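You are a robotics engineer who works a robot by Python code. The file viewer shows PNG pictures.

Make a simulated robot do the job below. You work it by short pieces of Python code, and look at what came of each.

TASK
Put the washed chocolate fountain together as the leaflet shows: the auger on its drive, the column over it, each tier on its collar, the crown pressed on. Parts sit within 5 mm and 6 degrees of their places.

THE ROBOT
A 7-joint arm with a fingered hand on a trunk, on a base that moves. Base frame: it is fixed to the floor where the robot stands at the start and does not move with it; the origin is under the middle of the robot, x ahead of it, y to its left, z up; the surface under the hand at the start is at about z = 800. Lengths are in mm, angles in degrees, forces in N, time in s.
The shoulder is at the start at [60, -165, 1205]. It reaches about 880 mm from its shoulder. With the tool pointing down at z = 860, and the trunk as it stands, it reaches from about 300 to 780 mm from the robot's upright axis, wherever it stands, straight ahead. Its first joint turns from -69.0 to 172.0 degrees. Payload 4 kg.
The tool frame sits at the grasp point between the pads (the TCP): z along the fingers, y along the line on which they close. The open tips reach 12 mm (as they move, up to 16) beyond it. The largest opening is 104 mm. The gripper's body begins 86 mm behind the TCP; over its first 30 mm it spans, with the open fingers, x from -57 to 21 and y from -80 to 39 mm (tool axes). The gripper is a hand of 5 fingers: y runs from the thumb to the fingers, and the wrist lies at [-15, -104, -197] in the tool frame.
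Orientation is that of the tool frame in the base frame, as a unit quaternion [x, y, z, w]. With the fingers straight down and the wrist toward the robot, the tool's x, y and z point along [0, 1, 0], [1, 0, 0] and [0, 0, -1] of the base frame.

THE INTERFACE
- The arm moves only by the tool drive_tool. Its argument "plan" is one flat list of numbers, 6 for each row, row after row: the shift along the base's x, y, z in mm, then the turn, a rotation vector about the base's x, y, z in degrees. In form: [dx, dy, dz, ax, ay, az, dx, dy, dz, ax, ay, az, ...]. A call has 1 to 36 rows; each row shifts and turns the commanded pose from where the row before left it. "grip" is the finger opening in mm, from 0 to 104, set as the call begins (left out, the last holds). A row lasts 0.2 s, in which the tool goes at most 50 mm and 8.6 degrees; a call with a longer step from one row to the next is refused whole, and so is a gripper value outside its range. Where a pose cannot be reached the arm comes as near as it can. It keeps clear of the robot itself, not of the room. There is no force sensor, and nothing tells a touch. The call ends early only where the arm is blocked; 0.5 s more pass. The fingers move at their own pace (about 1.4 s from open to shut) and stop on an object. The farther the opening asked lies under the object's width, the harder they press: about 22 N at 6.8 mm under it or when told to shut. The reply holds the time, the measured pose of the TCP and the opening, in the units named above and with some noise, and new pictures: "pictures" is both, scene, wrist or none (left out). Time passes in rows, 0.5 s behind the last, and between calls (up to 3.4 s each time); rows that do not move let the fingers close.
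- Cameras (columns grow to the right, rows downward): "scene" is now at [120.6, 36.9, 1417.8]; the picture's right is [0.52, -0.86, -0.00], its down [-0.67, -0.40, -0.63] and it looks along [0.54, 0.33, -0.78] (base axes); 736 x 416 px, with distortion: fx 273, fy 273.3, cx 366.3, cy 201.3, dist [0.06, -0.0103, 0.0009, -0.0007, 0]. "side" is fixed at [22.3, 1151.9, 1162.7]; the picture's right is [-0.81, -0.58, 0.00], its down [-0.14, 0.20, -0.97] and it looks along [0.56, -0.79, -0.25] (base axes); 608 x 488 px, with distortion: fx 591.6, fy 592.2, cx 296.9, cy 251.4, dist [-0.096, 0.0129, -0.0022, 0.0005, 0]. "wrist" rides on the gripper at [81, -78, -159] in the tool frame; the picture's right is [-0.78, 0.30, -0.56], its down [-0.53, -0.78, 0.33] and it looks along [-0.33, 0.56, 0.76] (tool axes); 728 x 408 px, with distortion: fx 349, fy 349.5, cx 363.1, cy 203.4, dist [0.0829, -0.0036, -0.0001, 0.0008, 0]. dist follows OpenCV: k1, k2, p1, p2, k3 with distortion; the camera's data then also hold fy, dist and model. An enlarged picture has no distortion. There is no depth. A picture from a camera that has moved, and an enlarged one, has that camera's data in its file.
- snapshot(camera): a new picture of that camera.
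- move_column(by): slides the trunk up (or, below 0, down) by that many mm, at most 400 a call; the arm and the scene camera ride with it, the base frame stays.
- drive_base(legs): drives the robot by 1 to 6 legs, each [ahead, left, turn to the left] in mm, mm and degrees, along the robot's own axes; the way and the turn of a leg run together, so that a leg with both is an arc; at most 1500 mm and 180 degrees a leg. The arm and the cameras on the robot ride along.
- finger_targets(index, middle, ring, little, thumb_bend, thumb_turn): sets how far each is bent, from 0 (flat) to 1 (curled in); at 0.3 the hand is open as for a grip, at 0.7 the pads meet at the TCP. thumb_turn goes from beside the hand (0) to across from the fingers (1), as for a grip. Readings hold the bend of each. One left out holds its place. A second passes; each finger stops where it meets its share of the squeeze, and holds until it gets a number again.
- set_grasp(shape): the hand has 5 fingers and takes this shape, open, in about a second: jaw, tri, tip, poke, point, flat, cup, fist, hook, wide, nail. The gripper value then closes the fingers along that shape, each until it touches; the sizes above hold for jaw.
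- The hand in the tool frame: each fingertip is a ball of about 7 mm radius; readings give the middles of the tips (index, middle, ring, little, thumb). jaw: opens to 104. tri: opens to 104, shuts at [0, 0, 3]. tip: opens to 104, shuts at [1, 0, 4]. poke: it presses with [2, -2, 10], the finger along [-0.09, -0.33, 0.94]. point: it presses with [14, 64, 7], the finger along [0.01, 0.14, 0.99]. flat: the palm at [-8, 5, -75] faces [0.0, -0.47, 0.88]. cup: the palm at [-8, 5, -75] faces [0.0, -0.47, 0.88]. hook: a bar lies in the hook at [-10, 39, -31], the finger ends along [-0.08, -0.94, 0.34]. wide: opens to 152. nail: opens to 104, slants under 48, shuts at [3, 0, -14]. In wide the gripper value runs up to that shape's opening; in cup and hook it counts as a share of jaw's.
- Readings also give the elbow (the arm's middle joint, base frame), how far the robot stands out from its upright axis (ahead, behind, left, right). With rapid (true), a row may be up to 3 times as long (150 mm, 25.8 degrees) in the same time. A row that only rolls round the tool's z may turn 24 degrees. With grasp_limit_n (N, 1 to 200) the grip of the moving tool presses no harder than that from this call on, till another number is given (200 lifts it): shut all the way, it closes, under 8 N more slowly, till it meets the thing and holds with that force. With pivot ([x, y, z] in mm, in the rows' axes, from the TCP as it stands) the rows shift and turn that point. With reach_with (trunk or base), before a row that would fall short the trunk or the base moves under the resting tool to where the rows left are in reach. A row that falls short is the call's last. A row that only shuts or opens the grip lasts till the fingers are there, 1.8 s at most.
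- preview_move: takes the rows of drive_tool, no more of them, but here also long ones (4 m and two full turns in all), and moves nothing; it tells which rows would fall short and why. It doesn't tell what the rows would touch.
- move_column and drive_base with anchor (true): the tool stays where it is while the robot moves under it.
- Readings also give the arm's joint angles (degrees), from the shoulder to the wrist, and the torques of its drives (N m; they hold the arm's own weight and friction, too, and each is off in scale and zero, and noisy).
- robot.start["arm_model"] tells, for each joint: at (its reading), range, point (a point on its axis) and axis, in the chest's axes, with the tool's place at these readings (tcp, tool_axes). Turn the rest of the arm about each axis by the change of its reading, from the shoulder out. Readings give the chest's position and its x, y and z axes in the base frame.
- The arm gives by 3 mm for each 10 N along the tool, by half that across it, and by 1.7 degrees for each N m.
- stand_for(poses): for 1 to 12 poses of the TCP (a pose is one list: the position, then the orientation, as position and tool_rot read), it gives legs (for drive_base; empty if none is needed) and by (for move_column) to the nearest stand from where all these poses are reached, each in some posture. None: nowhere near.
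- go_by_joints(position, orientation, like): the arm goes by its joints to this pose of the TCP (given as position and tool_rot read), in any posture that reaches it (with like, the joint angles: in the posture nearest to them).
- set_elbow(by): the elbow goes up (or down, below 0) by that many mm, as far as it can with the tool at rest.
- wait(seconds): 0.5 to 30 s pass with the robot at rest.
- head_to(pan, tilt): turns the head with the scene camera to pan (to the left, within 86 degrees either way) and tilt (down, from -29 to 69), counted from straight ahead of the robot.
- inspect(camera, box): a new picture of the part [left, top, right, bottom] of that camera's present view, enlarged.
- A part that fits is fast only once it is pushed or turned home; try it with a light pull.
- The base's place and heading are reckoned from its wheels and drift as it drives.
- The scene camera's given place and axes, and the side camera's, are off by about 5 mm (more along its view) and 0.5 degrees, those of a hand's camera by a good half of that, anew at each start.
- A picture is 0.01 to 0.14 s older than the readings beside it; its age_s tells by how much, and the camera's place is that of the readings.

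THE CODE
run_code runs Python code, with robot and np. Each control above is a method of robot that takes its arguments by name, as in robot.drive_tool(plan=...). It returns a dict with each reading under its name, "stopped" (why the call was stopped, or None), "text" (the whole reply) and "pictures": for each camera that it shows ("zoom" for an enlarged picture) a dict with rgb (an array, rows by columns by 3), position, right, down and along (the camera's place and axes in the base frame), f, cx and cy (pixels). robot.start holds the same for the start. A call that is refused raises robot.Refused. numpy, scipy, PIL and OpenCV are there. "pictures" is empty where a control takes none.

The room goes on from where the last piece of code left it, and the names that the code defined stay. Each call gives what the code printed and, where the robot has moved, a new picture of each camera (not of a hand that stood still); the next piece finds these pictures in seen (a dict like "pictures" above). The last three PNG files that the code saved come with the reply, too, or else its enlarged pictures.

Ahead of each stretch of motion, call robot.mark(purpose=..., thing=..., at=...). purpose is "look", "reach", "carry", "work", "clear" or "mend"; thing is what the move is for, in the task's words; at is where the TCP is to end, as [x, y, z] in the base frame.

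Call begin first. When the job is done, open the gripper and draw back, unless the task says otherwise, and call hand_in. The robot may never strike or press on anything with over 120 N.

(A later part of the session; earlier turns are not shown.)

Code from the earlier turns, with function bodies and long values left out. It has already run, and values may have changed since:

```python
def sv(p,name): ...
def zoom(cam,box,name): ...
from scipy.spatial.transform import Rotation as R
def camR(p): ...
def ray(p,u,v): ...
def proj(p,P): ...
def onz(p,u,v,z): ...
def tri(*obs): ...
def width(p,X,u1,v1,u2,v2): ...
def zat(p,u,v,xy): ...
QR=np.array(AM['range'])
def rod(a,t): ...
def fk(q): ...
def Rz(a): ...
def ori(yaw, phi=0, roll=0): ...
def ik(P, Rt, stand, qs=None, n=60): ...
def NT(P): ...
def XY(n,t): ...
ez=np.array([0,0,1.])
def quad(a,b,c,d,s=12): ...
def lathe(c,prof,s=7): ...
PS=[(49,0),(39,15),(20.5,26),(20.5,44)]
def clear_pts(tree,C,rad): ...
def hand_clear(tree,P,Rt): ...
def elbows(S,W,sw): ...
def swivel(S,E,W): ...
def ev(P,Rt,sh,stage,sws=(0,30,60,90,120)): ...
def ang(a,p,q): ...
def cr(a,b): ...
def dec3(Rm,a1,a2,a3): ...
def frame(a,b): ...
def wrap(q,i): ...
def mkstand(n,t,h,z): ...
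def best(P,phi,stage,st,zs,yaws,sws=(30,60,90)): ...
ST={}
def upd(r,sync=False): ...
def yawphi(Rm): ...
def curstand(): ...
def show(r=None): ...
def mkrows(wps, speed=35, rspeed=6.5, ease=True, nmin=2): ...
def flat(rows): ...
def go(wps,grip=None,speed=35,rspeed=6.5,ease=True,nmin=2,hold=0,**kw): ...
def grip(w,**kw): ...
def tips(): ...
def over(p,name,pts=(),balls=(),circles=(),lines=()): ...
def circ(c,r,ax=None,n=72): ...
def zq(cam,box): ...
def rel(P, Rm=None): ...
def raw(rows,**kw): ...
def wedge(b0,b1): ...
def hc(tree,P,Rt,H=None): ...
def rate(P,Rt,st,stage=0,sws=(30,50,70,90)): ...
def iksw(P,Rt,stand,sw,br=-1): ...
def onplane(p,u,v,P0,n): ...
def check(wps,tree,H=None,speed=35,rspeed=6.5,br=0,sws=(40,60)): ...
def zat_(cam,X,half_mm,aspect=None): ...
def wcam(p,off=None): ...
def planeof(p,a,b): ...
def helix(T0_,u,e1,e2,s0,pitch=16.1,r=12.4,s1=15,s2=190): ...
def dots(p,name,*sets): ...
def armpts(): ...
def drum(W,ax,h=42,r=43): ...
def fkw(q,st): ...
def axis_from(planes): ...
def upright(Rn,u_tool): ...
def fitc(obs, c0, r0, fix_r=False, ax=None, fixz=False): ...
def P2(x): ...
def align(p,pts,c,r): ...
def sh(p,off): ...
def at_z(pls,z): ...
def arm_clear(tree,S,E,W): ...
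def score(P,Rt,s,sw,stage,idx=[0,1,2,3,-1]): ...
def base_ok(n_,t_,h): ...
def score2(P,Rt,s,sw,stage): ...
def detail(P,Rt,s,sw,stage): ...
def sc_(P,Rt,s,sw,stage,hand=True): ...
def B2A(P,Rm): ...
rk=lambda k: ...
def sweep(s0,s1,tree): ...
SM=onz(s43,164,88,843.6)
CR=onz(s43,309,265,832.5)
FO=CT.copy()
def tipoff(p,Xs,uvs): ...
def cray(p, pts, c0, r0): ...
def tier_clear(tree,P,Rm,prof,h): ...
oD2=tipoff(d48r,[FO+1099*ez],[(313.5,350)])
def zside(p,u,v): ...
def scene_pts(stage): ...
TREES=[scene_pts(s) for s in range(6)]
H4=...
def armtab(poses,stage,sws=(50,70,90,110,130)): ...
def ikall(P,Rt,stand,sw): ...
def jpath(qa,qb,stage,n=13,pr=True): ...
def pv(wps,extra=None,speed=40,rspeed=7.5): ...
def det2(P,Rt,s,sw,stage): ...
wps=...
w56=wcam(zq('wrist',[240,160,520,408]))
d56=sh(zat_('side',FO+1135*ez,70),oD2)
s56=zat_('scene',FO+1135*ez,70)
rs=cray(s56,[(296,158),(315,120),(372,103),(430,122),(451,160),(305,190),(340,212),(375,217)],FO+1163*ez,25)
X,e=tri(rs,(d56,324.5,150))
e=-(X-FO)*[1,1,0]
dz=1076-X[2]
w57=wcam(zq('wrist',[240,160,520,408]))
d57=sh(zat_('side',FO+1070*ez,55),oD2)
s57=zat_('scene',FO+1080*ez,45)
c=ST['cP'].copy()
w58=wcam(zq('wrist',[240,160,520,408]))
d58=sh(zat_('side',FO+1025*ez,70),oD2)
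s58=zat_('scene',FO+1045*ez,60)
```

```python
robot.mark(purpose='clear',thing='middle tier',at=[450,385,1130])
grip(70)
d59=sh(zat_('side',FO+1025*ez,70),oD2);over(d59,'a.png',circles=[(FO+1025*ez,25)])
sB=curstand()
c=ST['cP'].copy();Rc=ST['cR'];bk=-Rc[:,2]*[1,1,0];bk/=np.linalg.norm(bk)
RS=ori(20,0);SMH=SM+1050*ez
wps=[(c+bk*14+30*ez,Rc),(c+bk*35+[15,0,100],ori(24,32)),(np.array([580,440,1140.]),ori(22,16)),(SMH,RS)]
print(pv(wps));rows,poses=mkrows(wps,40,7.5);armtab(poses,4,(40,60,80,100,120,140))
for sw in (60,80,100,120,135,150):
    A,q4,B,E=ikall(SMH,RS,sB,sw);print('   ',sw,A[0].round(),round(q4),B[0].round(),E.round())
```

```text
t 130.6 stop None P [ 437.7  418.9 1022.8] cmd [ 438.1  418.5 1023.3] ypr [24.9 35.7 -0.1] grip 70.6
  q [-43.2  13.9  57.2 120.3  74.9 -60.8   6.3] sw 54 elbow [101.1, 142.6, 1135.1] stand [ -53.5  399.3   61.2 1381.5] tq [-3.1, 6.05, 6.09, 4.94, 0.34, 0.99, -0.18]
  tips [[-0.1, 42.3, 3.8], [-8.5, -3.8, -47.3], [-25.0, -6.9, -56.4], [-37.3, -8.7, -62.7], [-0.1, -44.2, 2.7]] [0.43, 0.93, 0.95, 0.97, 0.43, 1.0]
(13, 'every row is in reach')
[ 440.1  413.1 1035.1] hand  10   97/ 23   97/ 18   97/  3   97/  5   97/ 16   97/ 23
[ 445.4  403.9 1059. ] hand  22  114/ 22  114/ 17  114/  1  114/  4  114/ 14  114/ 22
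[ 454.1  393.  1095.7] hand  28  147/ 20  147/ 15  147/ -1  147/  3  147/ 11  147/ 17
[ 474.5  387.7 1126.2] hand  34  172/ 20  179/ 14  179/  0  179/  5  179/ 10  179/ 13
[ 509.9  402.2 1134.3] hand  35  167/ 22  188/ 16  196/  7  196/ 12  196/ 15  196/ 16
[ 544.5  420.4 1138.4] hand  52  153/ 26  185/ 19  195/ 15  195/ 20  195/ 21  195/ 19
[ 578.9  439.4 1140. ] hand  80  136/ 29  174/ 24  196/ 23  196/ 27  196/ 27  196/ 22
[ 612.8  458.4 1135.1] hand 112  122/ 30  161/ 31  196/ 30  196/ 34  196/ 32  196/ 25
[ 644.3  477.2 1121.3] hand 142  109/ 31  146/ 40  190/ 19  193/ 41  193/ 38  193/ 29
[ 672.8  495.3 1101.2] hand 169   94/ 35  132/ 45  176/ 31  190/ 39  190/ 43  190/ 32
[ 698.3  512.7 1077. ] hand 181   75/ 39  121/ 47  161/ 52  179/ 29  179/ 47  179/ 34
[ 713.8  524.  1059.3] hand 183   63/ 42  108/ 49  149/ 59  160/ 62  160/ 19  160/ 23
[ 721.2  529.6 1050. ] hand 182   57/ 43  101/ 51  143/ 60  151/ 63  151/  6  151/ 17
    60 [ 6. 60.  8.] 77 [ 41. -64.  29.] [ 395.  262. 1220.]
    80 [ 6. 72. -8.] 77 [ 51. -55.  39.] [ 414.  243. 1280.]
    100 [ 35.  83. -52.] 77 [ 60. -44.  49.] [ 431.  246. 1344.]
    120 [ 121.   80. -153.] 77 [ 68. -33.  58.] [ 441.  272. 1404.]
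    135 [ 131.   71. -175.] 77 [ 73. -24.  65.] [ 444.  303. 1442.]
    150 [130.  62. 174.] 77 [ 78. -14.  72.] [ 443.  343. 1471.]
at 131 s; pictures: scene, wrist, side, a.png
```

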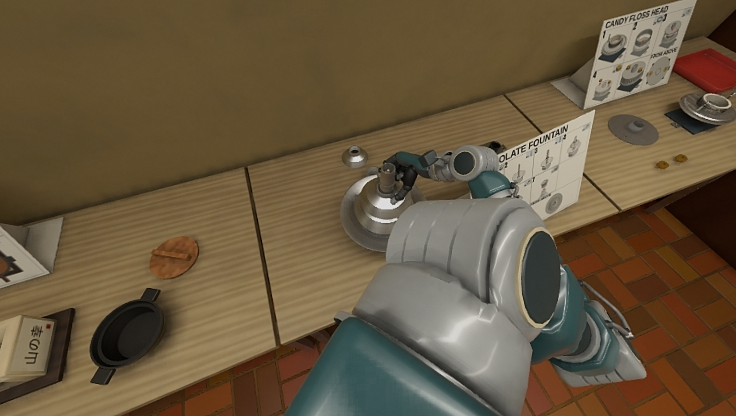

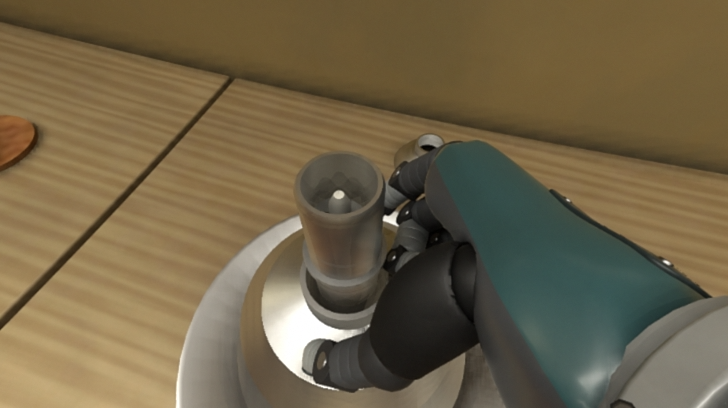

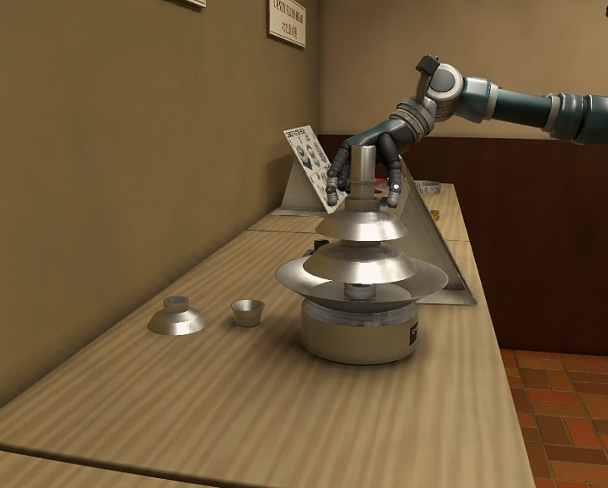

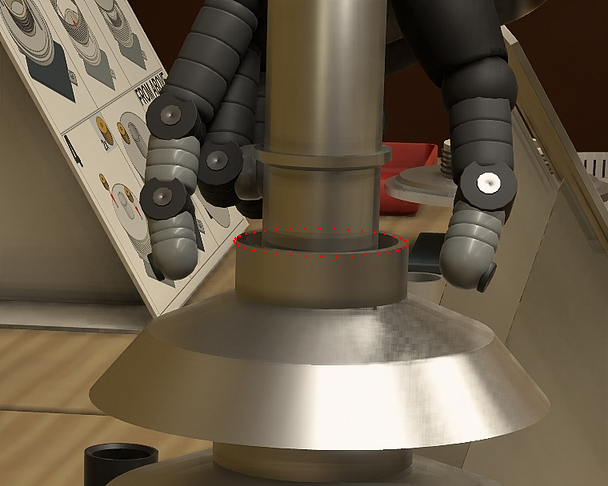

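```python
SMH=SM+990*ez+[10,5,0]
wps=[(c+bk*14+30*ez,Rc),(c+bk*35+[15,0,100],ori(24,32)),(np.array([590,440,1135.]),ori(22,15)),(np.array([710,515,1070.]),ori(20,2)),(SMH,RS)]
print(pv(wps));rows,poses=mkrows(wps,38,7.5);armtab(poses[-7:],4,(40,50,60,80,100,120,140))
for sw in (60,80,100,120,135,150):
    A,q4,B,E=ikall(SMH,RS,sB,sw);print('   ',sw,A[0].round(),round(q4),B[0].round(),E.round())
def simik(poses,q,s,sub=4):
    q=np.array(q,float);Rb=Rz(s[2]);o=np.array([s[0],s[1],s[3]]);out=[]
    P0_,R0_,_=fkw(q,s);eP=P0_-ST['cP'];prev=(ST['cP'],ST['cR'])
    for P,Rm in poses:
        for k in np.arange(1,sub+1)/sub:
            Pk=prev[0]+(P-prev[0])*k+eP;Rk=R.from_rotvec(R.from_matrix(Rm@prev[1].T).as_rotvec()*k).as_matrix()@prev[1]
            for it in range(2):
                t,Rq,pts,axs=fk(q);e=np.r_[(Rb.T@(Pk-o)-t)/1000,R.from_matrix(Rb.T@Rk@Rq.T).as_rotvec()]
                J=np.vstack([np.cross(axs,t-pts).T/1000,axs.T]);q+=np.degrees(J.T@np.linalg.solve(J@J.T+1e-6*np.eye(6),e))
        prev=(P,Rm);t,Rq,pts,axs=fk(q);out.append((q.copy(),swivel(pts[1],pts[3],pts[5])))
    return out
o=simik(poses,ST['r']['joint angles'],sB);print([int(x[1]) for x in o],o[-1][0])
```

```text
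(15, 'every row is in reach')
[ 638.4  467.3 1124.2] hand 135  112/ 31  128/ 37  150/ 37  193/ 23  195/ 39  195/ 37  195/ 28
[ 667.8  485.5 1109.2] hand 163  103/ 34  116/ 39  137/ 44  184/ 24  194/ 44  194/ 42  194/ 31
[ 694.3  503.2 1089. ] hand 182   85/ 37  108/ 42  126/ 46  171/ 43  186/ 20  186/ 46  186/ 33
[ 714.5  518.7 1061.4] hand 184   67/ 42   89/ 45  112/ 50  152/ 60  161/ 61  161/ 24  161/ 25
[ 725.9  528.5 1026.8] hand 168   49/ 47   69/ 50   90/ 54  129/ 63  147/ 66  147/  8  147/  8
[ 730.1  532.9 1002.4] hand 158   36/ 51   55/ 54   75/ 57  113/ 65  138/ 68  141/ 24  141/ -2
[731.2 534.6 990. ] hand 153   29/ 52   48/ 55   67/ 59  105/ 66  130/ 66  139/ 29  139/ -7
    60 [10. 56.  2.] 68 [ 38. -56.  27.] [ 391.  282. 1202.]
    80 [ 14.  67. -18.] 68 [ 48. -48.  38.] [ 413.  266. 1253.]
    100 [ 34.  76. -54.] 68 [ 57. -39.  48.] [ 433.  270. 1308.]
    120 [  81.   77. -117.] 68 [ 65. -29.  58.] [ 447.  294. 1360.]
    135 [ 103.   71. -150.] 68 [ 70. -21.  66.] [ 453.  323. 1392.]
    150 [ 110.   63. -170.] 68 [ 73. -12.  76.] [ 454.  359. 1418.]
[54, 55, 55, 55, 56, 58, 60, 63, 68, 75, 87, 119, 134, 140, 143] [-70.7 112.5  16.7  69.5  70.  -16.2  73.1]
at 131 s; pictures: scene, wrist, side
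```

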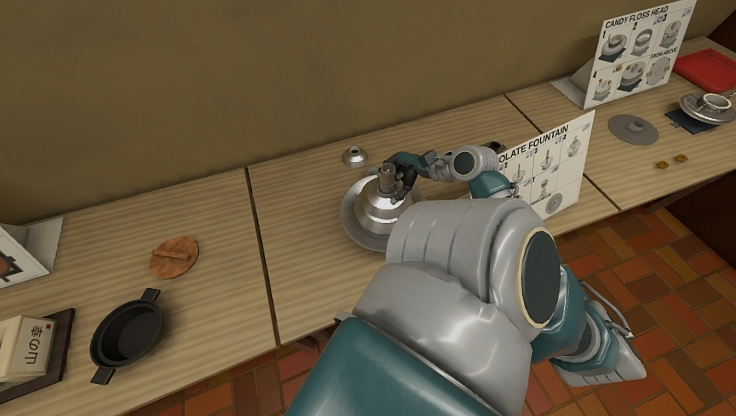

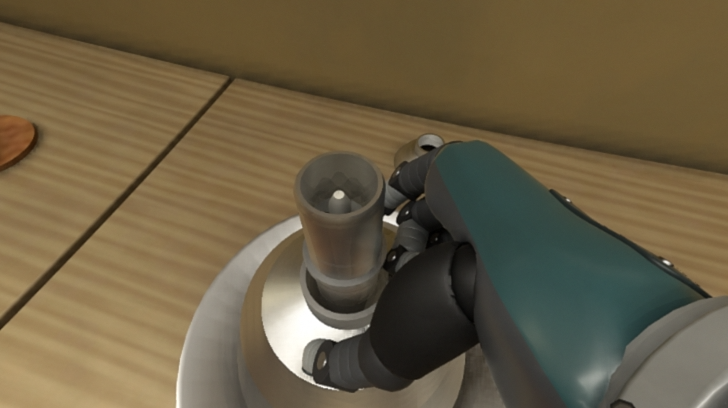

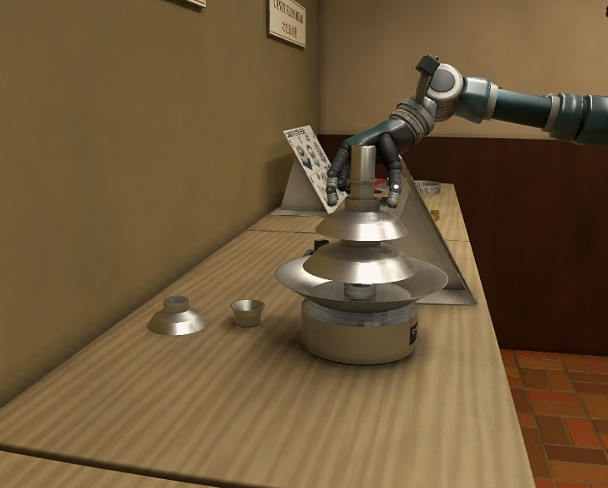

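```python
for via in ([((560,410,1105),22,20),((690,490,1020),20,5)],[((560,400,1095),22,24),((690,470,1010),20,10)],[((570,400,1090),24,28),((700,470,1000),22,14)],[((570,410,1110),35,20),((700,490,1020),35,5)]):
    yy=via[1][1]
    wps=[(c+bk*14+30*ez,Rc),(c+bk*35+[25,0,75],ori(24,33))]+[(np.array(p,float),ori(y,f)) for p,y,f in via]+[(SM+975*ez+[10,0,0],ori(yy,0))]
    rows,poses=mkrows(wps,38,7.5);o=simik(poses,ST['r']['joint angles'],sB)
    cl=[];hh=[]
    for (q,sw),(P,Rm) in zip(o,poses):
        pts=fkw(q,sB)[2];cl.append(int(arm_clear(TREES[4],pts[1],pts[3],pts[5])));hh.append(int(hc(TREES[4],P,Rm,H4).min()))
    print([int(x[1]) for x in o],o[-1][0].round(),'arm',min(cl),'hand',hh[:7],pv(wps,[[-10,0,-136,0,0,0]])[1][:60])
```

```text
[54, 55, 55, 55, 56, 57, 59, 62, 65, 69, 72, 71, 68, 66] [  8.  59.  -2.  68.  41. -52.  30.] arm 74 hand [9, 21, 27, 26, 35, 57, 84] every row is in reach
[54, 55, 55, 55, 55, 56, 58, 59, 61, 64, 66, 65, 63, 61] [  8.  56.   2.  68.  39. -54.  28.] arm 65 hand [9, 21, 27, 27, 39, 63, 90] every row is in reach
[54, 55, 55, 55, 55, 55, 56, 57, 59, 61, 63, 63, 61, 60] [  8.  56.   3.  68.  40. -53.  24.] arm 64 hand [9, 22, 27, 28, 42, 67, 96] every row is in reach
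[54, 55, 55, 55, 56, 58, 60, 63, 67, 71, 75, 75, 71, 69] [  8.  61.  -3.  64.  58. -46.   7.] arm 88 hand [9, 22, 27, 28, 43, 69, 97] every row is in reach
at 131 s; pictures: scene, wrist, side
```

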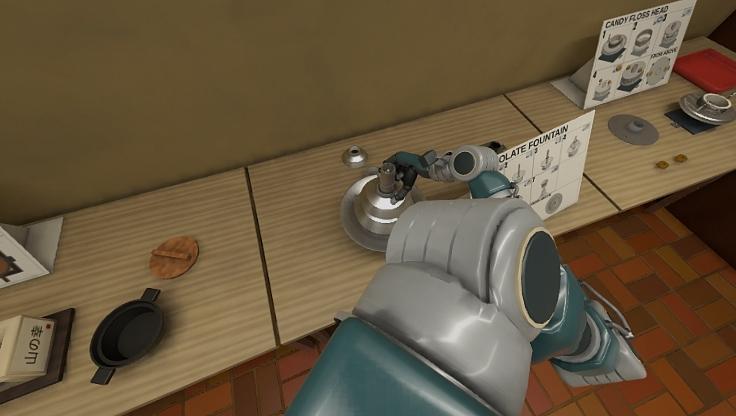

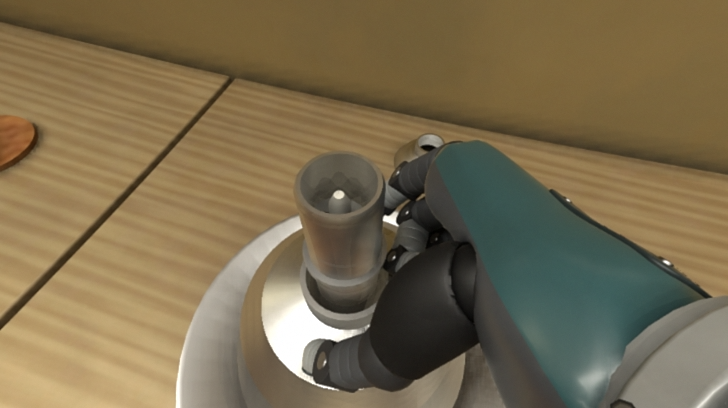

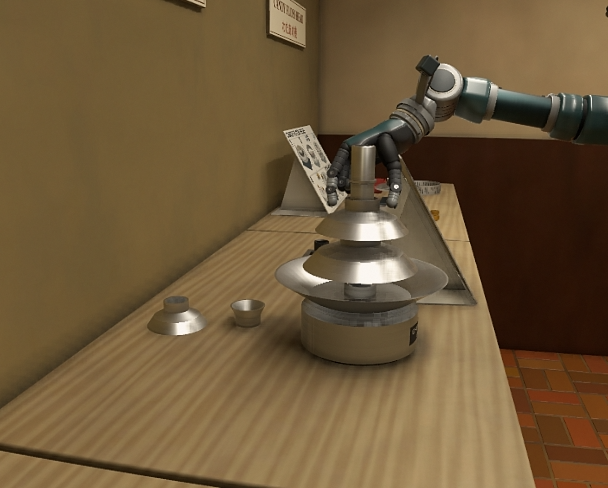

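```python
via=[((560,400,1098),22,24),((690,470,1015),20,10)]
wps=[(c+bk*14+30*ez,Rc),(c+bk*35+[25,0,75],ori(24,33))]+[(np.array(p,float),ori(y,f)) for p,y,f in via]+[(SM+980*ez+[5,0,0],RS)]
robot.mark(purpose='reach',thing='small tier',at=[720,530,840])
go(wps,speed=36,rspeed=7.5)
upd(robot.set_grasp(shape='tri'));print(ST['r']['fingertips'])
sB=curstand()
for sw in (100,115,125,135):
    A,q4,B,E=ikall(ST['P'],ST['R'],sB,sw);q=np.r_[A[0],q4,B[0]]
    rows,poses=mkrows([(SM+840*ez,RS)],25);o=simik(poses,q,sB)
    cl=[int(arm_clear(TREES[4],*fkw(x[0],sB)[2][[1,3,5]])) for x in o]
    print('   ',sw,q.round(),E.round(),[int(x[1]) for x in o],cl)
```

```text
t 134.6 stop None P [725.6 531.8 980. ] cmd [726.2 529.6 980. ] ypr [20.  -0.1  0.1] grip 70.6
  q [  6.1  57.3   2.3  71.5  38.3 -54.7  30.4] sw 63 elbow [389.3, 272.6, 1204.0] stand [ -50.5  401.    61.2 1382.3] tq [8.99, 15.15, 6.93, 3.89, -0.46, 0.95, -0.06]
[[8.1, 57.8, 2.4], [-9.3, 55.5, 4.0], [-25.0, -6.9, -56.4], [-35.8, -8.6, -62.5], [-0.2, -59.5, 1.6]]
    100 [ 28.  76. -49.  70.  55. -38.  50.] [ 433.  266. 1304.] [100, 100, 100, 99, 99, 98, 98, 97] [117, 107, 91, 76, 61, 44, 33, 26]
    115 [ 64.  78. -97.  70.  60. -31.  59.] [ 445.  283. 1344.] [115, 117, 120, 122, 124, 127, 128, 129] [131, 122, 109, 95, 81, 68, 57, 51]
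    125 [  88.   76. -128.   70.   63.  -26.   65.] [ 451.  299. 1368.] [126, 129, 133, 136, 139, 142, 145, 146] [138, 129, 116, 104, 90, 76, 67, 61]
    135 [ 101.   72. -149.   70.   65.  -20.   71.] [ 455.  320. 1389.] [136, 139, 142, 145, 147, 149, 151, 152] [143, 135, 121, 108, 94, 79, 70, 63]
at 135 s; pictures: scene, wrist, side
```

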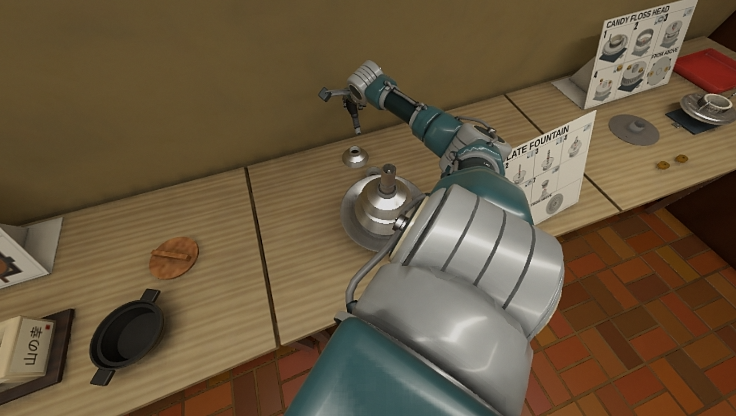

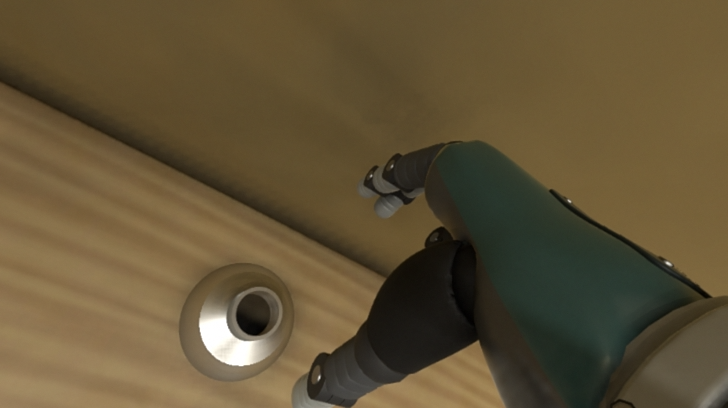

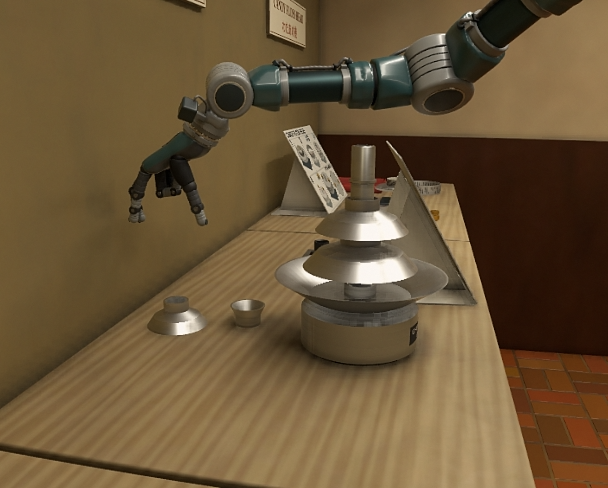

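```python
def simseq(q,legs,s):
    save=(ST['cP'].copy(),ST['cR'].copy());res=[]
    for nm,wps,stg in legs:
        rows,poses=mkrows(wps,35,7);o=simik(poses,q,s,3);q=o[-1][0]
        Q=np.array([x[0] for x in o]);m=np.minimum(Q-QR[:,0],QR[:,1]-Q).min(0)
        cl=min(arm_clear(TREES[stg],*fkw(x[0],s)[2][[1,3,5]]) for x in o)
        res.append('%s sw%d q2=%d j%d:%d a%d'%(nm,o[-1][1],q[1],m.argmin()+1,m.min(),cl));ST['cP'],ST['cR']=poses[-1]
    ST['cP'],ST['cR']=save;return res,q
for sw in (108,116,124):
  for yf in (60,90,115):
    A,q4,B,E=ikall(ST['P'],ST['R'],sB,sw);q=np.r_[A[0],q4,B[0]]
    legs=[('pick',[(SM+840*ez,RS)],4),
      ('top',[(SM+990*ez,ori(25)),(np.array([600,480,1135.]),ori(20+(yf-20)*.6)),(FO+1150*ez,ori(yf))],4),
      ('seat',[(FO+1066*ez,ori(yf))],4),
      ('crown',[(FO+1130*ez,ori(yf)),(np.array([560,445,1120.]),ori((yf+90)/2)),(CR+980*ez,ori(90)),(CR+822*ez,ori(90))],5),
      ('top',[(CR+980*ez,ori(90)),(np.array([560,445,1125.]),ori((yf+90)/2)),(FO+1135*ez,ori(yf)),(FO+1100*ez,ori(yf))],5)]
    print(sw,yf,' | '.join(simseq(q,legs,sB)[0]))
```

```text
108 60 pick sw113 q2=60 j4:43 a41 | top sw122 q2=134 j4:7 a49 | seat sw120 q2=125 j4:7 a136 | crown sw150 q2=64 j5:-32 a73 | top sw121 q2=128 j5:-30 a86
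108 90 pick sw113 q2=60 j4:43 a41 | top sw110 q2=129 j2:17 a49 | seat sw118 q2=122 j2:18 a136 | crown sw150 q2=64 j5:-32 a73 | top sw112 q2=125 j5:-30 a86
108 115 pick sw113 q2=60 j4:43 a41 | top sw109 q2=122 j2:24 a49 | seat sw117 q2=116 j2:24 a136 | crown sw146 q2=64 j5:-26 a74 | top sw111 q2=119 j5:-25 a86
116 60 pick sw131 q2=60 j3:42 a53 | top sw103 q2=134 j4:7 a61 | seat sw109 q2=128 j4:7 a136 | crown sw161 q2=62 j5:-45 a71 | top sw103 q2=132 j5:-43 a84
116 90 pick sw131 q2=60 j3:42 a53 | top sw97 q2=129 j2:17 a61 | seat sw105 q2=125 j2:17 a136 | crown sw161 q2=62 j5:-45 a71 | top sw97 q2=128 j5:-43 a84
116 115 pick sw131 q2=60 j3:42 a53 | top sw95 q2=122 j2:24 a61 | seat sw104 q2=119 j2:24 a136 | crown sw158 q2=63 j5:-41 a72 | top sw97 q2=121 j5:-40 a85
124 60 pick sw145 q2=58 j3:20 a60 | top sw84 q2=136 j4:7 a68 | seat sw90 q2=136 j4:7 a136 | crown sw172 q2=60 j5:-58 a68 | top sw139 q2=51 j3:-117 a82
124 90 pick sw145 q2=58 j3:20 a60 | top sw81 q2=132 j2:14 a68 | seat sw88 q2=132 j2:14 a136 | crown sw172 q2=60 j5:-57 a68 | top sw80 q2=134 j5:-55 a82
124 115 pick sw145 q2=58 j3:20 a60 | top sw80 q2=125 j3:19 a68 | seat sw88 q2=124 j2:21 a136 | crown sw170 q2=60 j5:-56 a68 | top sw81 q2=126 j5:-54 a82
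at 135 s; pictures: none, as the robot has not moved
```

```python
w60=wcam(zq('wrist',[170,250,310,390]));sv(w60,'a.png')
upd(robot.set_elbow(by=132));show()
q=ST['r']['joint angles'];sB=curstand()
rows,poses=mkrows([(SM+840*ez,RS)],25);o=simik(poses,q,sB)
print([int(x[1]) for x in o],[int(arm_clear(TREES[4],*fkw(x[0],sB)[2][[1,3,5]])) for x in o])
w61=wcam(zq('wrist',[170,250,310,390]));over(w61,'a.png',circles=[(SM+843.6*ez,20.5)])
```

```text
t 138.2 stop None P [725.3 531.5 980.6] cmd [726.2 529.6 980. ] ypr [20.  -0.1  0.1] grip 101.3
  q [ 48.6  79.3 -76.7  71.5  56.7 -34.1  56.7] sw 109 elbow [440.3, 273.9, 1333.8] stand [ -50.3  401.8   61.2 1382.4] tq [9.62, 10.62, 7.75, -0.94, -0.54, 0.75, -0.16]
[109, 110, 112, 113, 114, 115, 116, 116] [129, 120, 106, 92, 77, 64, 53, 47]
at 138 s; pictures: scene, wrist, side, a.png
```

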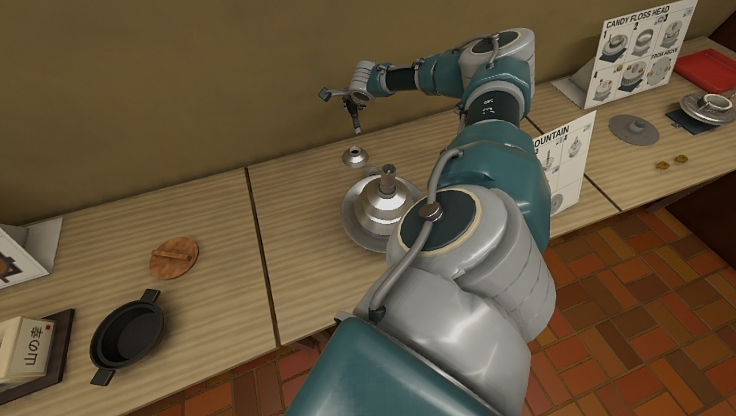

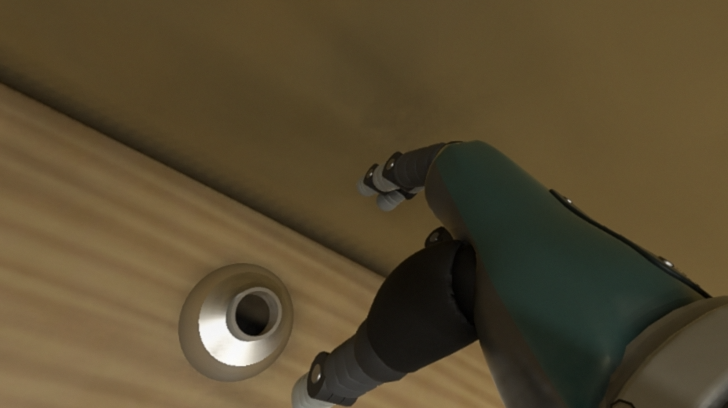

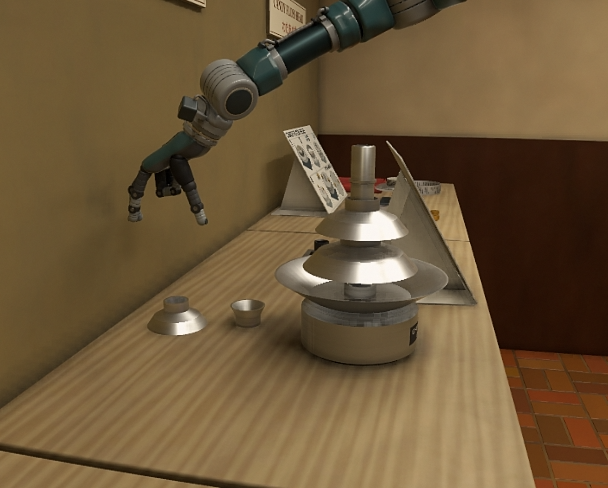

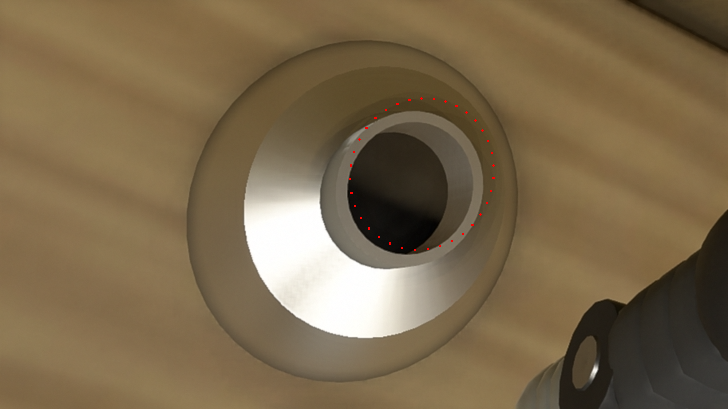

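```python
NK=onz(w61,410,188,843);print(NK)
go([rel(NK+[0,0,70]),rel(NK+[0,0,24])],speed=28,grip=64,hold=1);print(ST['r']['fingertips'])
T=tips()
w62=wcam(zq('wrist',[230,170,450,380]));s62=zat_('scene',NK+10*ez,50);d62=sh(zat_('side',NK+10*ez,50),oD2)
for p,nm in ((w62,'a.png'),(s62,'b.png'),(d62,'c.png')): over(p,nm,circles=[(NK,20.5)],balls=T[[0,1,4]])
```

```text
[715.6 529.3 843. ]
t 139.9 stop None P [717.7 527.9 865.4] cmd [716.6 527.4 866.4] ypr [20.  -0.1  0.1] grip 65.8
  q [ 41.7  67.  -81.9  55.2  51.3 -21.3  64.5] sw 117 elbow [435.4, 320.9, 1270.1] stand [ -50.3  402.1   61.2 1382.6] tq [11.24, 10.85, 6.0, -2.17, -0.38, 0.62, -0.18]
[[9.3, 38.5, 3.9], [-9.1, 39.0, 3.9], [-25.3, -7.2, -55.9], [-35.8, -8.6, -62.5], [0.5, -39.9, 4.1]]
at 140 s; pictures: scene, wrist, side, a.png, b.png, c.png
```

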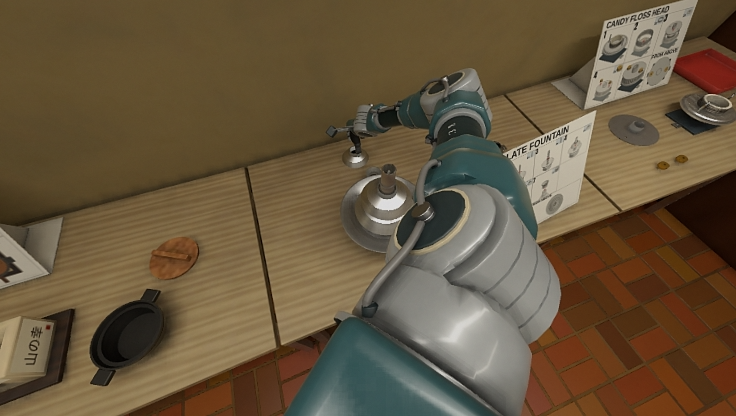

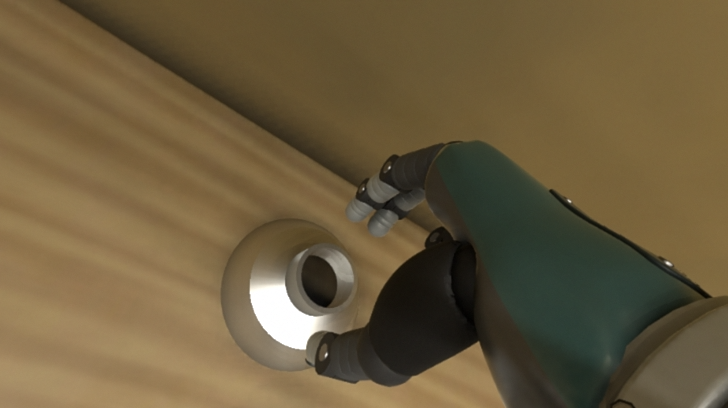

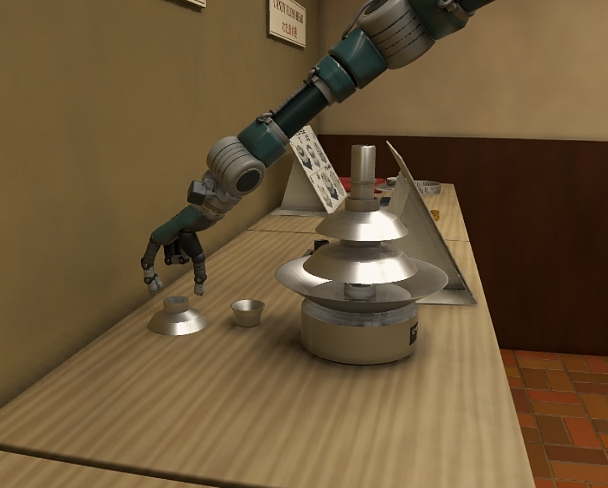

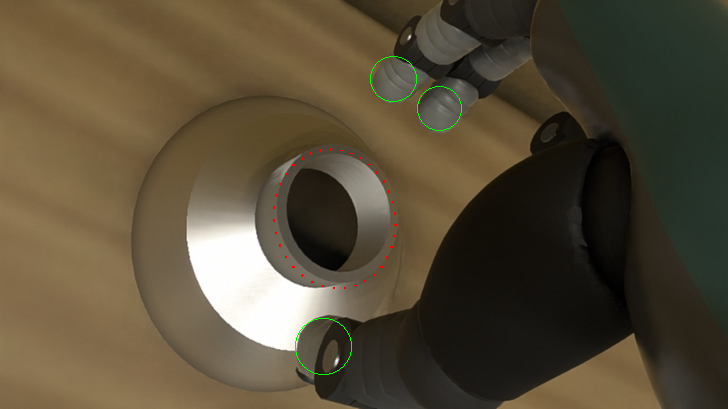

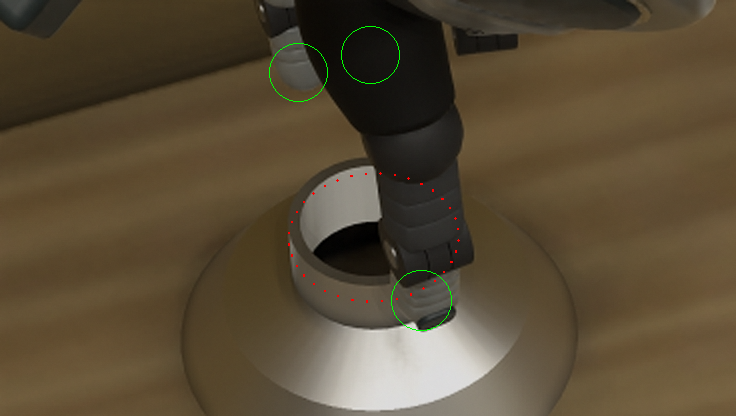

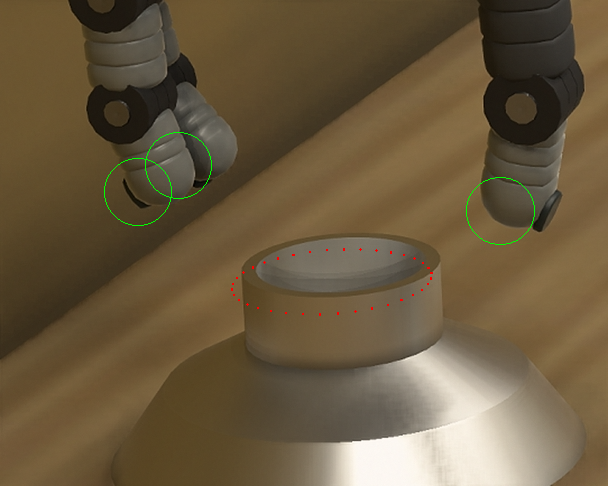

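```python
o2=tipoff(d62,T[[0,1,4]],[(160,172),(204,146),(518,192)]);b=sh(d62,o2)
NK,e=tri((w62,337,213),(b,341,265));print(P2(NK),e)
GS=NK-7.5*ez-RS@np.array([0,0.8,3.6])
go([rel(GS)],speed=14,grip=56)
grip(0)
T=tips();print('pinch',T[[0,1,4]]-NK)
w63=wcam(zq('wrist',[230,170,450,380]));sv(w63,'a.png')
ok=(25<ST['r']['grip_width']<38) and (-11<(T[[0,1,4]]-NK)[:,2].mean()<-4)
if ok:
    robot.mark(purpose='carry',thing='small tier',at=[435,420,1066])
    raw([[0,0,d,0,0,0] for d in (3,6,6,0,0)])
    w64=wcam(zq('wrist',[230,170,450,380]));sv(w64,'b.png')
d64=sh(zat_('side',NK+10*ez,60),oD2+o2);over(d64,'c.png',balls=tips()[[0,1,4]])
```

```text
[717.22 530.5  842.16] [0.7, 0.7]
t 141.9 stop None P [716.  530.1 839. ] cmd [715.3 529.7 839.3] ypr [20.  -0.1  0.1] grip 55.1
  q [ 39.9  62.7 -81.7  49.3  51.6 -18.6  64. ] sw 118 elbow [428.0, 333.7, 1252.3] stand [ -50.5  402.    61.2 1382.6] tq [10.58, 11.48, 5.59, -1.86, -0.37, 0.71, -0.13]
t 143.2 stop None P [715.9 530.1 838.5] cmd [715.3 529.7 839.3] ypr [20.  -0.1  0.1] grip 33.2
  q [ 39.9  62.7 -81.8  49.3  51.6 -18.6  63.9] sw 118 elbow [428.0, 333.7, 1252.3] stand [ -50.3  402.    61.2 1382.6] tq [11.01, 11.74, 5.3, -2.03, -0.48, 0.67, -0.09]
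  tips [[9.2, 22.4, 3.1], [-9.3, 23.4, 4.4], [-24.5, -6.6, -58.1], [-36.1, -8.5, -62.8], [-0.3, -27.2, 2.9]] [0.58, 0.58, 0.96, 0.97, 0.56, 1.0]
pinch [[ 16.6  15.9  -6.8]
 [ 23.8  -1.2  -8.1]
 [-26.8 -10.   -6.5]]
t 144.5 stop None P [715.9 529.7 853.5] cmd [715.3 529.7 854.3] ypr [20.  -0.1  0.1] grip 29.4
  q [ 40.3  65.2 -81.   53.2  50.2 -20.6  65.1] sw 117 elbow [430.7, 325.9, 1263.9] stand [ -50.2  402.    61.2 1382.6] tq [10.56, 11.89, 5.82, -1.78, -0.4, 0.77, -0.08]
  tips [[9.2, 22.4, 3.1], [-10.3, 22.1, 4.3], [-0.3, -27.2, 2.9]]
at 145 s; pictures: scene, wrist, side, a.png, b.png, c.png
```

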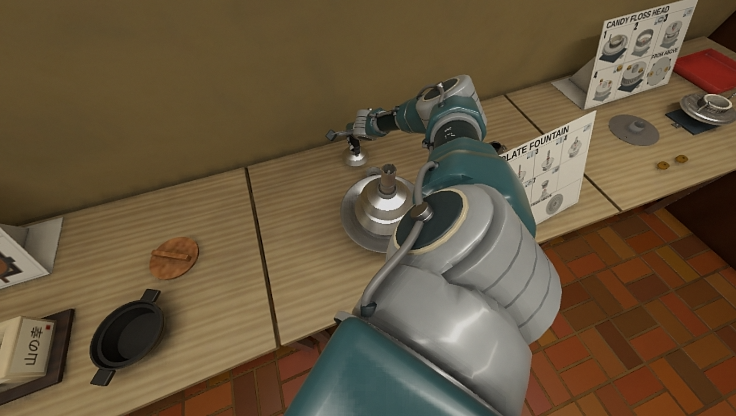

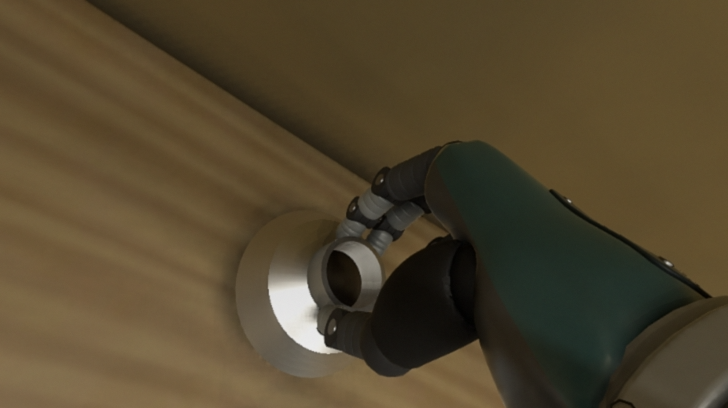

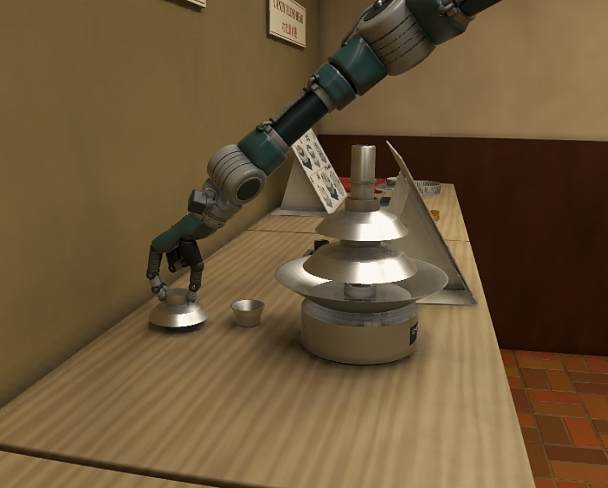

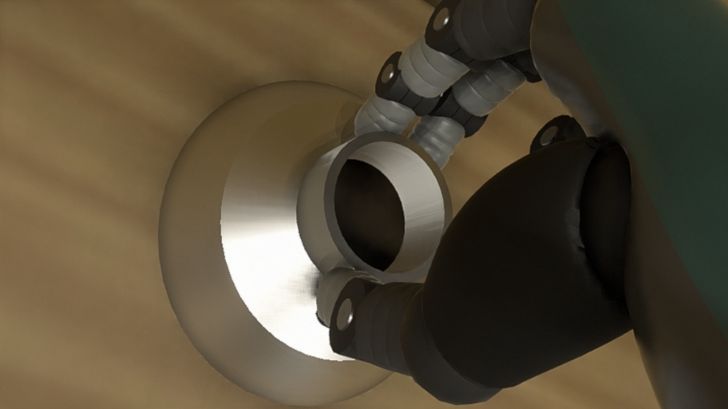

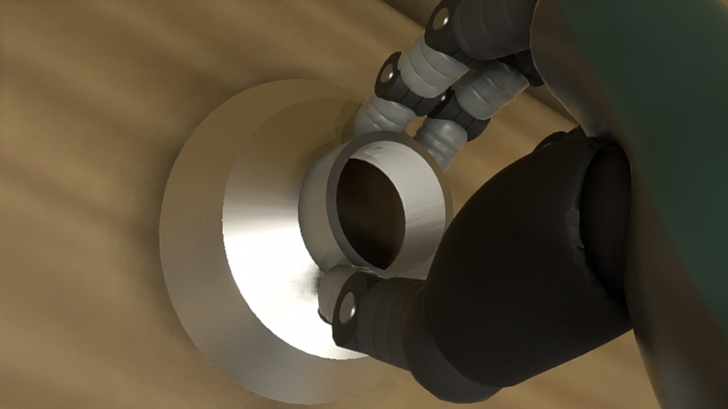

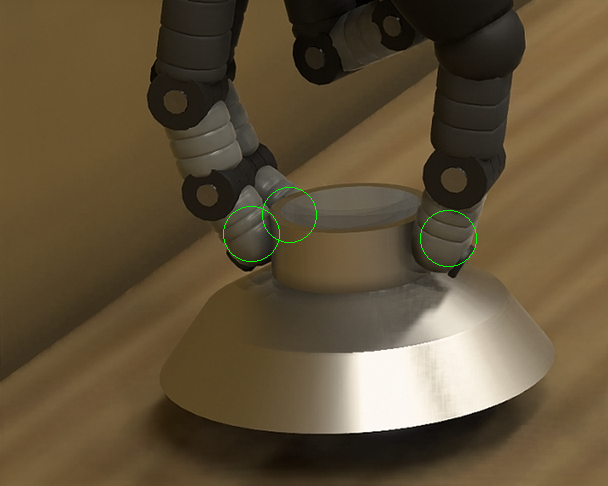

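```python
sB=curstand();YF=80;RF=ori(YF)
NT_=np.array([0,-1,-3.7])   # neck centre in the tool
TOP=FO+1156*ez-RF@NT_*[1,1,0]
c=ST['cP'].copy()
wps=[(c+[-3,0,130],ori(26)),(np.array([620,490,1130.]),ori(52)),(np.array([510,445,1162.]),ori(72)),(TOP,RF)]
print(simseq(ST['r']['joint angles'],[('top',wps,4),('seat',[(TOP-90*ez,RF)],4)],sB)[0])
rows,poses=mkrows(wps,30,6.5);print([int(tier_clear(TREES[4],P,Rm,PS,36)) for P,Rm in poses])
t=pv(wps,[[0,0,-90,0,0,0]],30,6.5);print(t);assert t[1].startswith('every')
go(wps,speed=30,rspeed=6.5,hold=1);print(ST['r']['fingertips'])
w65=wcam(zq('wrist',[230,170,450,380]));d65=sh(zat_('side',FO+1130*ez,55),oD2);s65=zat_('scene',FO+1130*ez,55);sv(w65,'a.png');over(d65,'b.png',circles=[(FO+1099.7*ez,16)]);sv(s65,'c.png')
```

```text
['top sw108 q2=132 j2:14 a64', 'seat sw118 q2=125 j4:14 a142']
[35, 35, 51, 75, 101, 128, 136, 143, 151, 148, 143, 129, 103, 77, 52, 30, 22, 20, 28, 35]
(20, 'every row is in reach')
t 149.9 stop None P [ 435.4  422.3 1156.5] cmd [ 435.   421.3 1156. ] ypr [79.7  0.2 -0.1] grip 28.8
  q [ 69.  132.7 -87.7 129.9 113.6 -37.7 -34.5] sw 109 elbow [250.6, 72.4, 1461.8] stand [ -50.8  399.2   61.2 1382.2] tq [-1.87, 2.96, 6.77, -0.46, 0.02, 1.01, -0.14]
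[[9.2, 22.4, 3.1], [-8.9, 21.5, 3.2], [-25.0, -5.3, -64.8], [-36.8, -5.5, -71.0], [-1.2, -25.5, 2.8]]
at 150 s; pictures: scene, wrist, side, a.png, b.png, c.png
```

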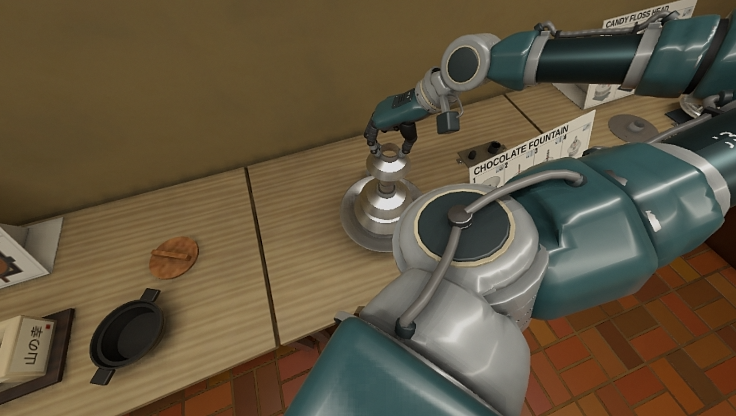

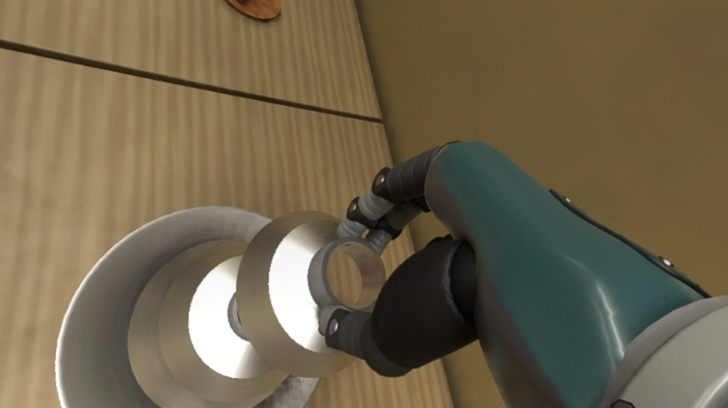

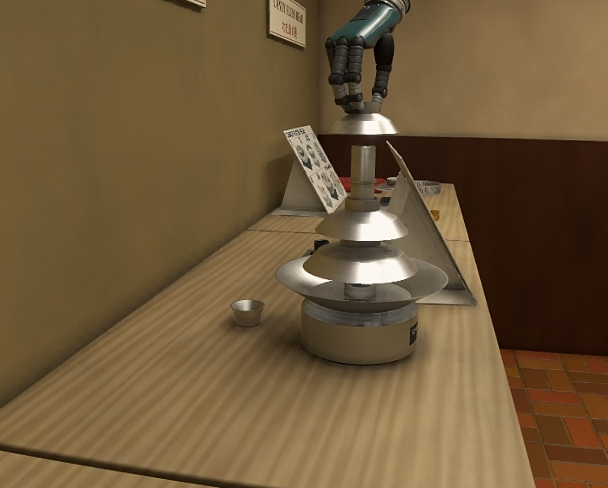

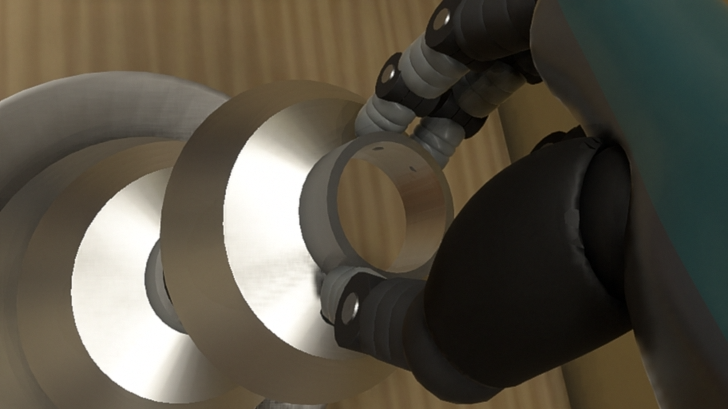

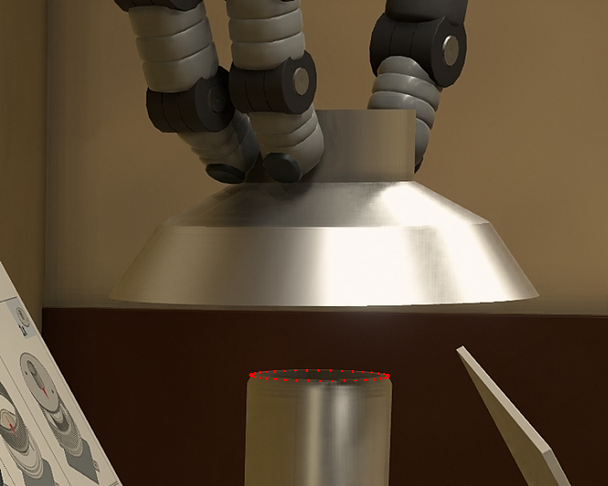

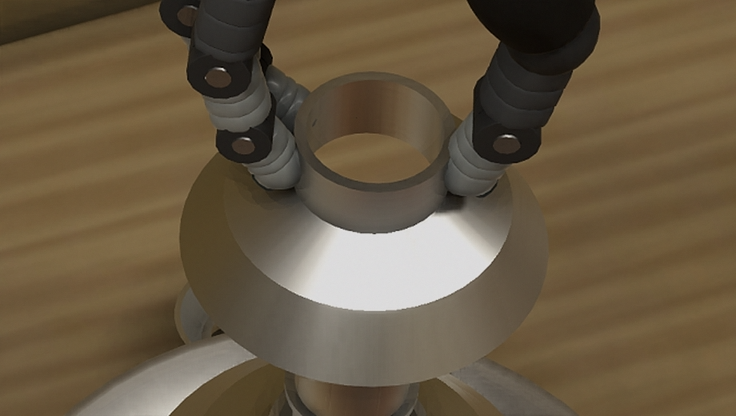

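```python
o,d=ray(s65,351,393);Pc=zat(s65,351,393,FO);offS=(FO+Pc[2]*ez)-Pc;print('scene pin',P2(offS),Pc)
offD=tipoff(d65,[FO+1099.7*ez],[(319.5,376)])
a,b=sh(s65,offS),sh(d65,offD)
rs=cray(a,[(295,130),(315,91),(374,72),(433,92),(453,125),(310,167),(345,187),(378,191),(420,179)],FO+1160*ez,20.5)
X,e=tri(rs,(b,326,110));print('neck top - col',P2(X-FO),e)
rs=cray(a,[(180,240),(195,300),(260,363),(364,386),(470,360),(530,305),(548,245),(200,172)],FO+1117*ez,49)
X2,e=tri(rs,(b,324,296));print('skirt - col',P2(X2-FO),e,'tilt',np.degrees((X-X2)[:2]/(X-X2)[2]))
```

```text
scene pin [-0.01 -0.12  0.  ] [ 434.8  420.5 1046.4]
   r 20.09 rms 1.1
neck top - col [  -0.28    1.14 1159.8 ] [0.1, 0.1]
   r 49.44 rms 1.8
skirt - col [  -1.08    1.44 1118.28] [0.4, 0.4] tilt [ 1.1 -0.4]
at 150 s; pictures: none, as the robot has not moved
```

```python
c=ST['cP'].copy();e=np.array([0.5,-1.2,0])
go([(c+e-22*ez,ST['cR']),(c+e-58*ez,ST['cR'])],speed=8,hold=1);print(ST['r']['fingertips'])
w66=wcam(zq('wrist',[230,170,450,380]));d66=sh(zat_('side',FO+1090*ez,55),oD2);s66=zat_('scene',FO+1095*ez,40);sv(w66,'a.png');sv(d66,'b.png');sv(s66,'c.png')
```

```text
t 152.3 stop None P [ 435.   419.6 1095.8] cmd [ 435.5  420.1 1098. ] ypr [79.7  0.1 -0.1] grip 28.8
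  q [ 68.3 128.1 -98.9 127.7 108.7 -27.8 -36.7] sw 115 elbow [274.5, 83.6, 1451.2] stand [ -50.7  399.4   61.2 1382.2] tq [-1.56, 4.59, 6.64, -0.01, -0.08, 0.84, -0.04]
[[9.2, 22.4, 3.1], [-8.9, 21.5, 3.2], [-25.0, -5.3, -64.8], [-36.8, -5.5, -71.0], [0.2, -24.9, 3.3]]
at 152 s; pictures: scene, wrist, side, a.png, b.png, c.png
```

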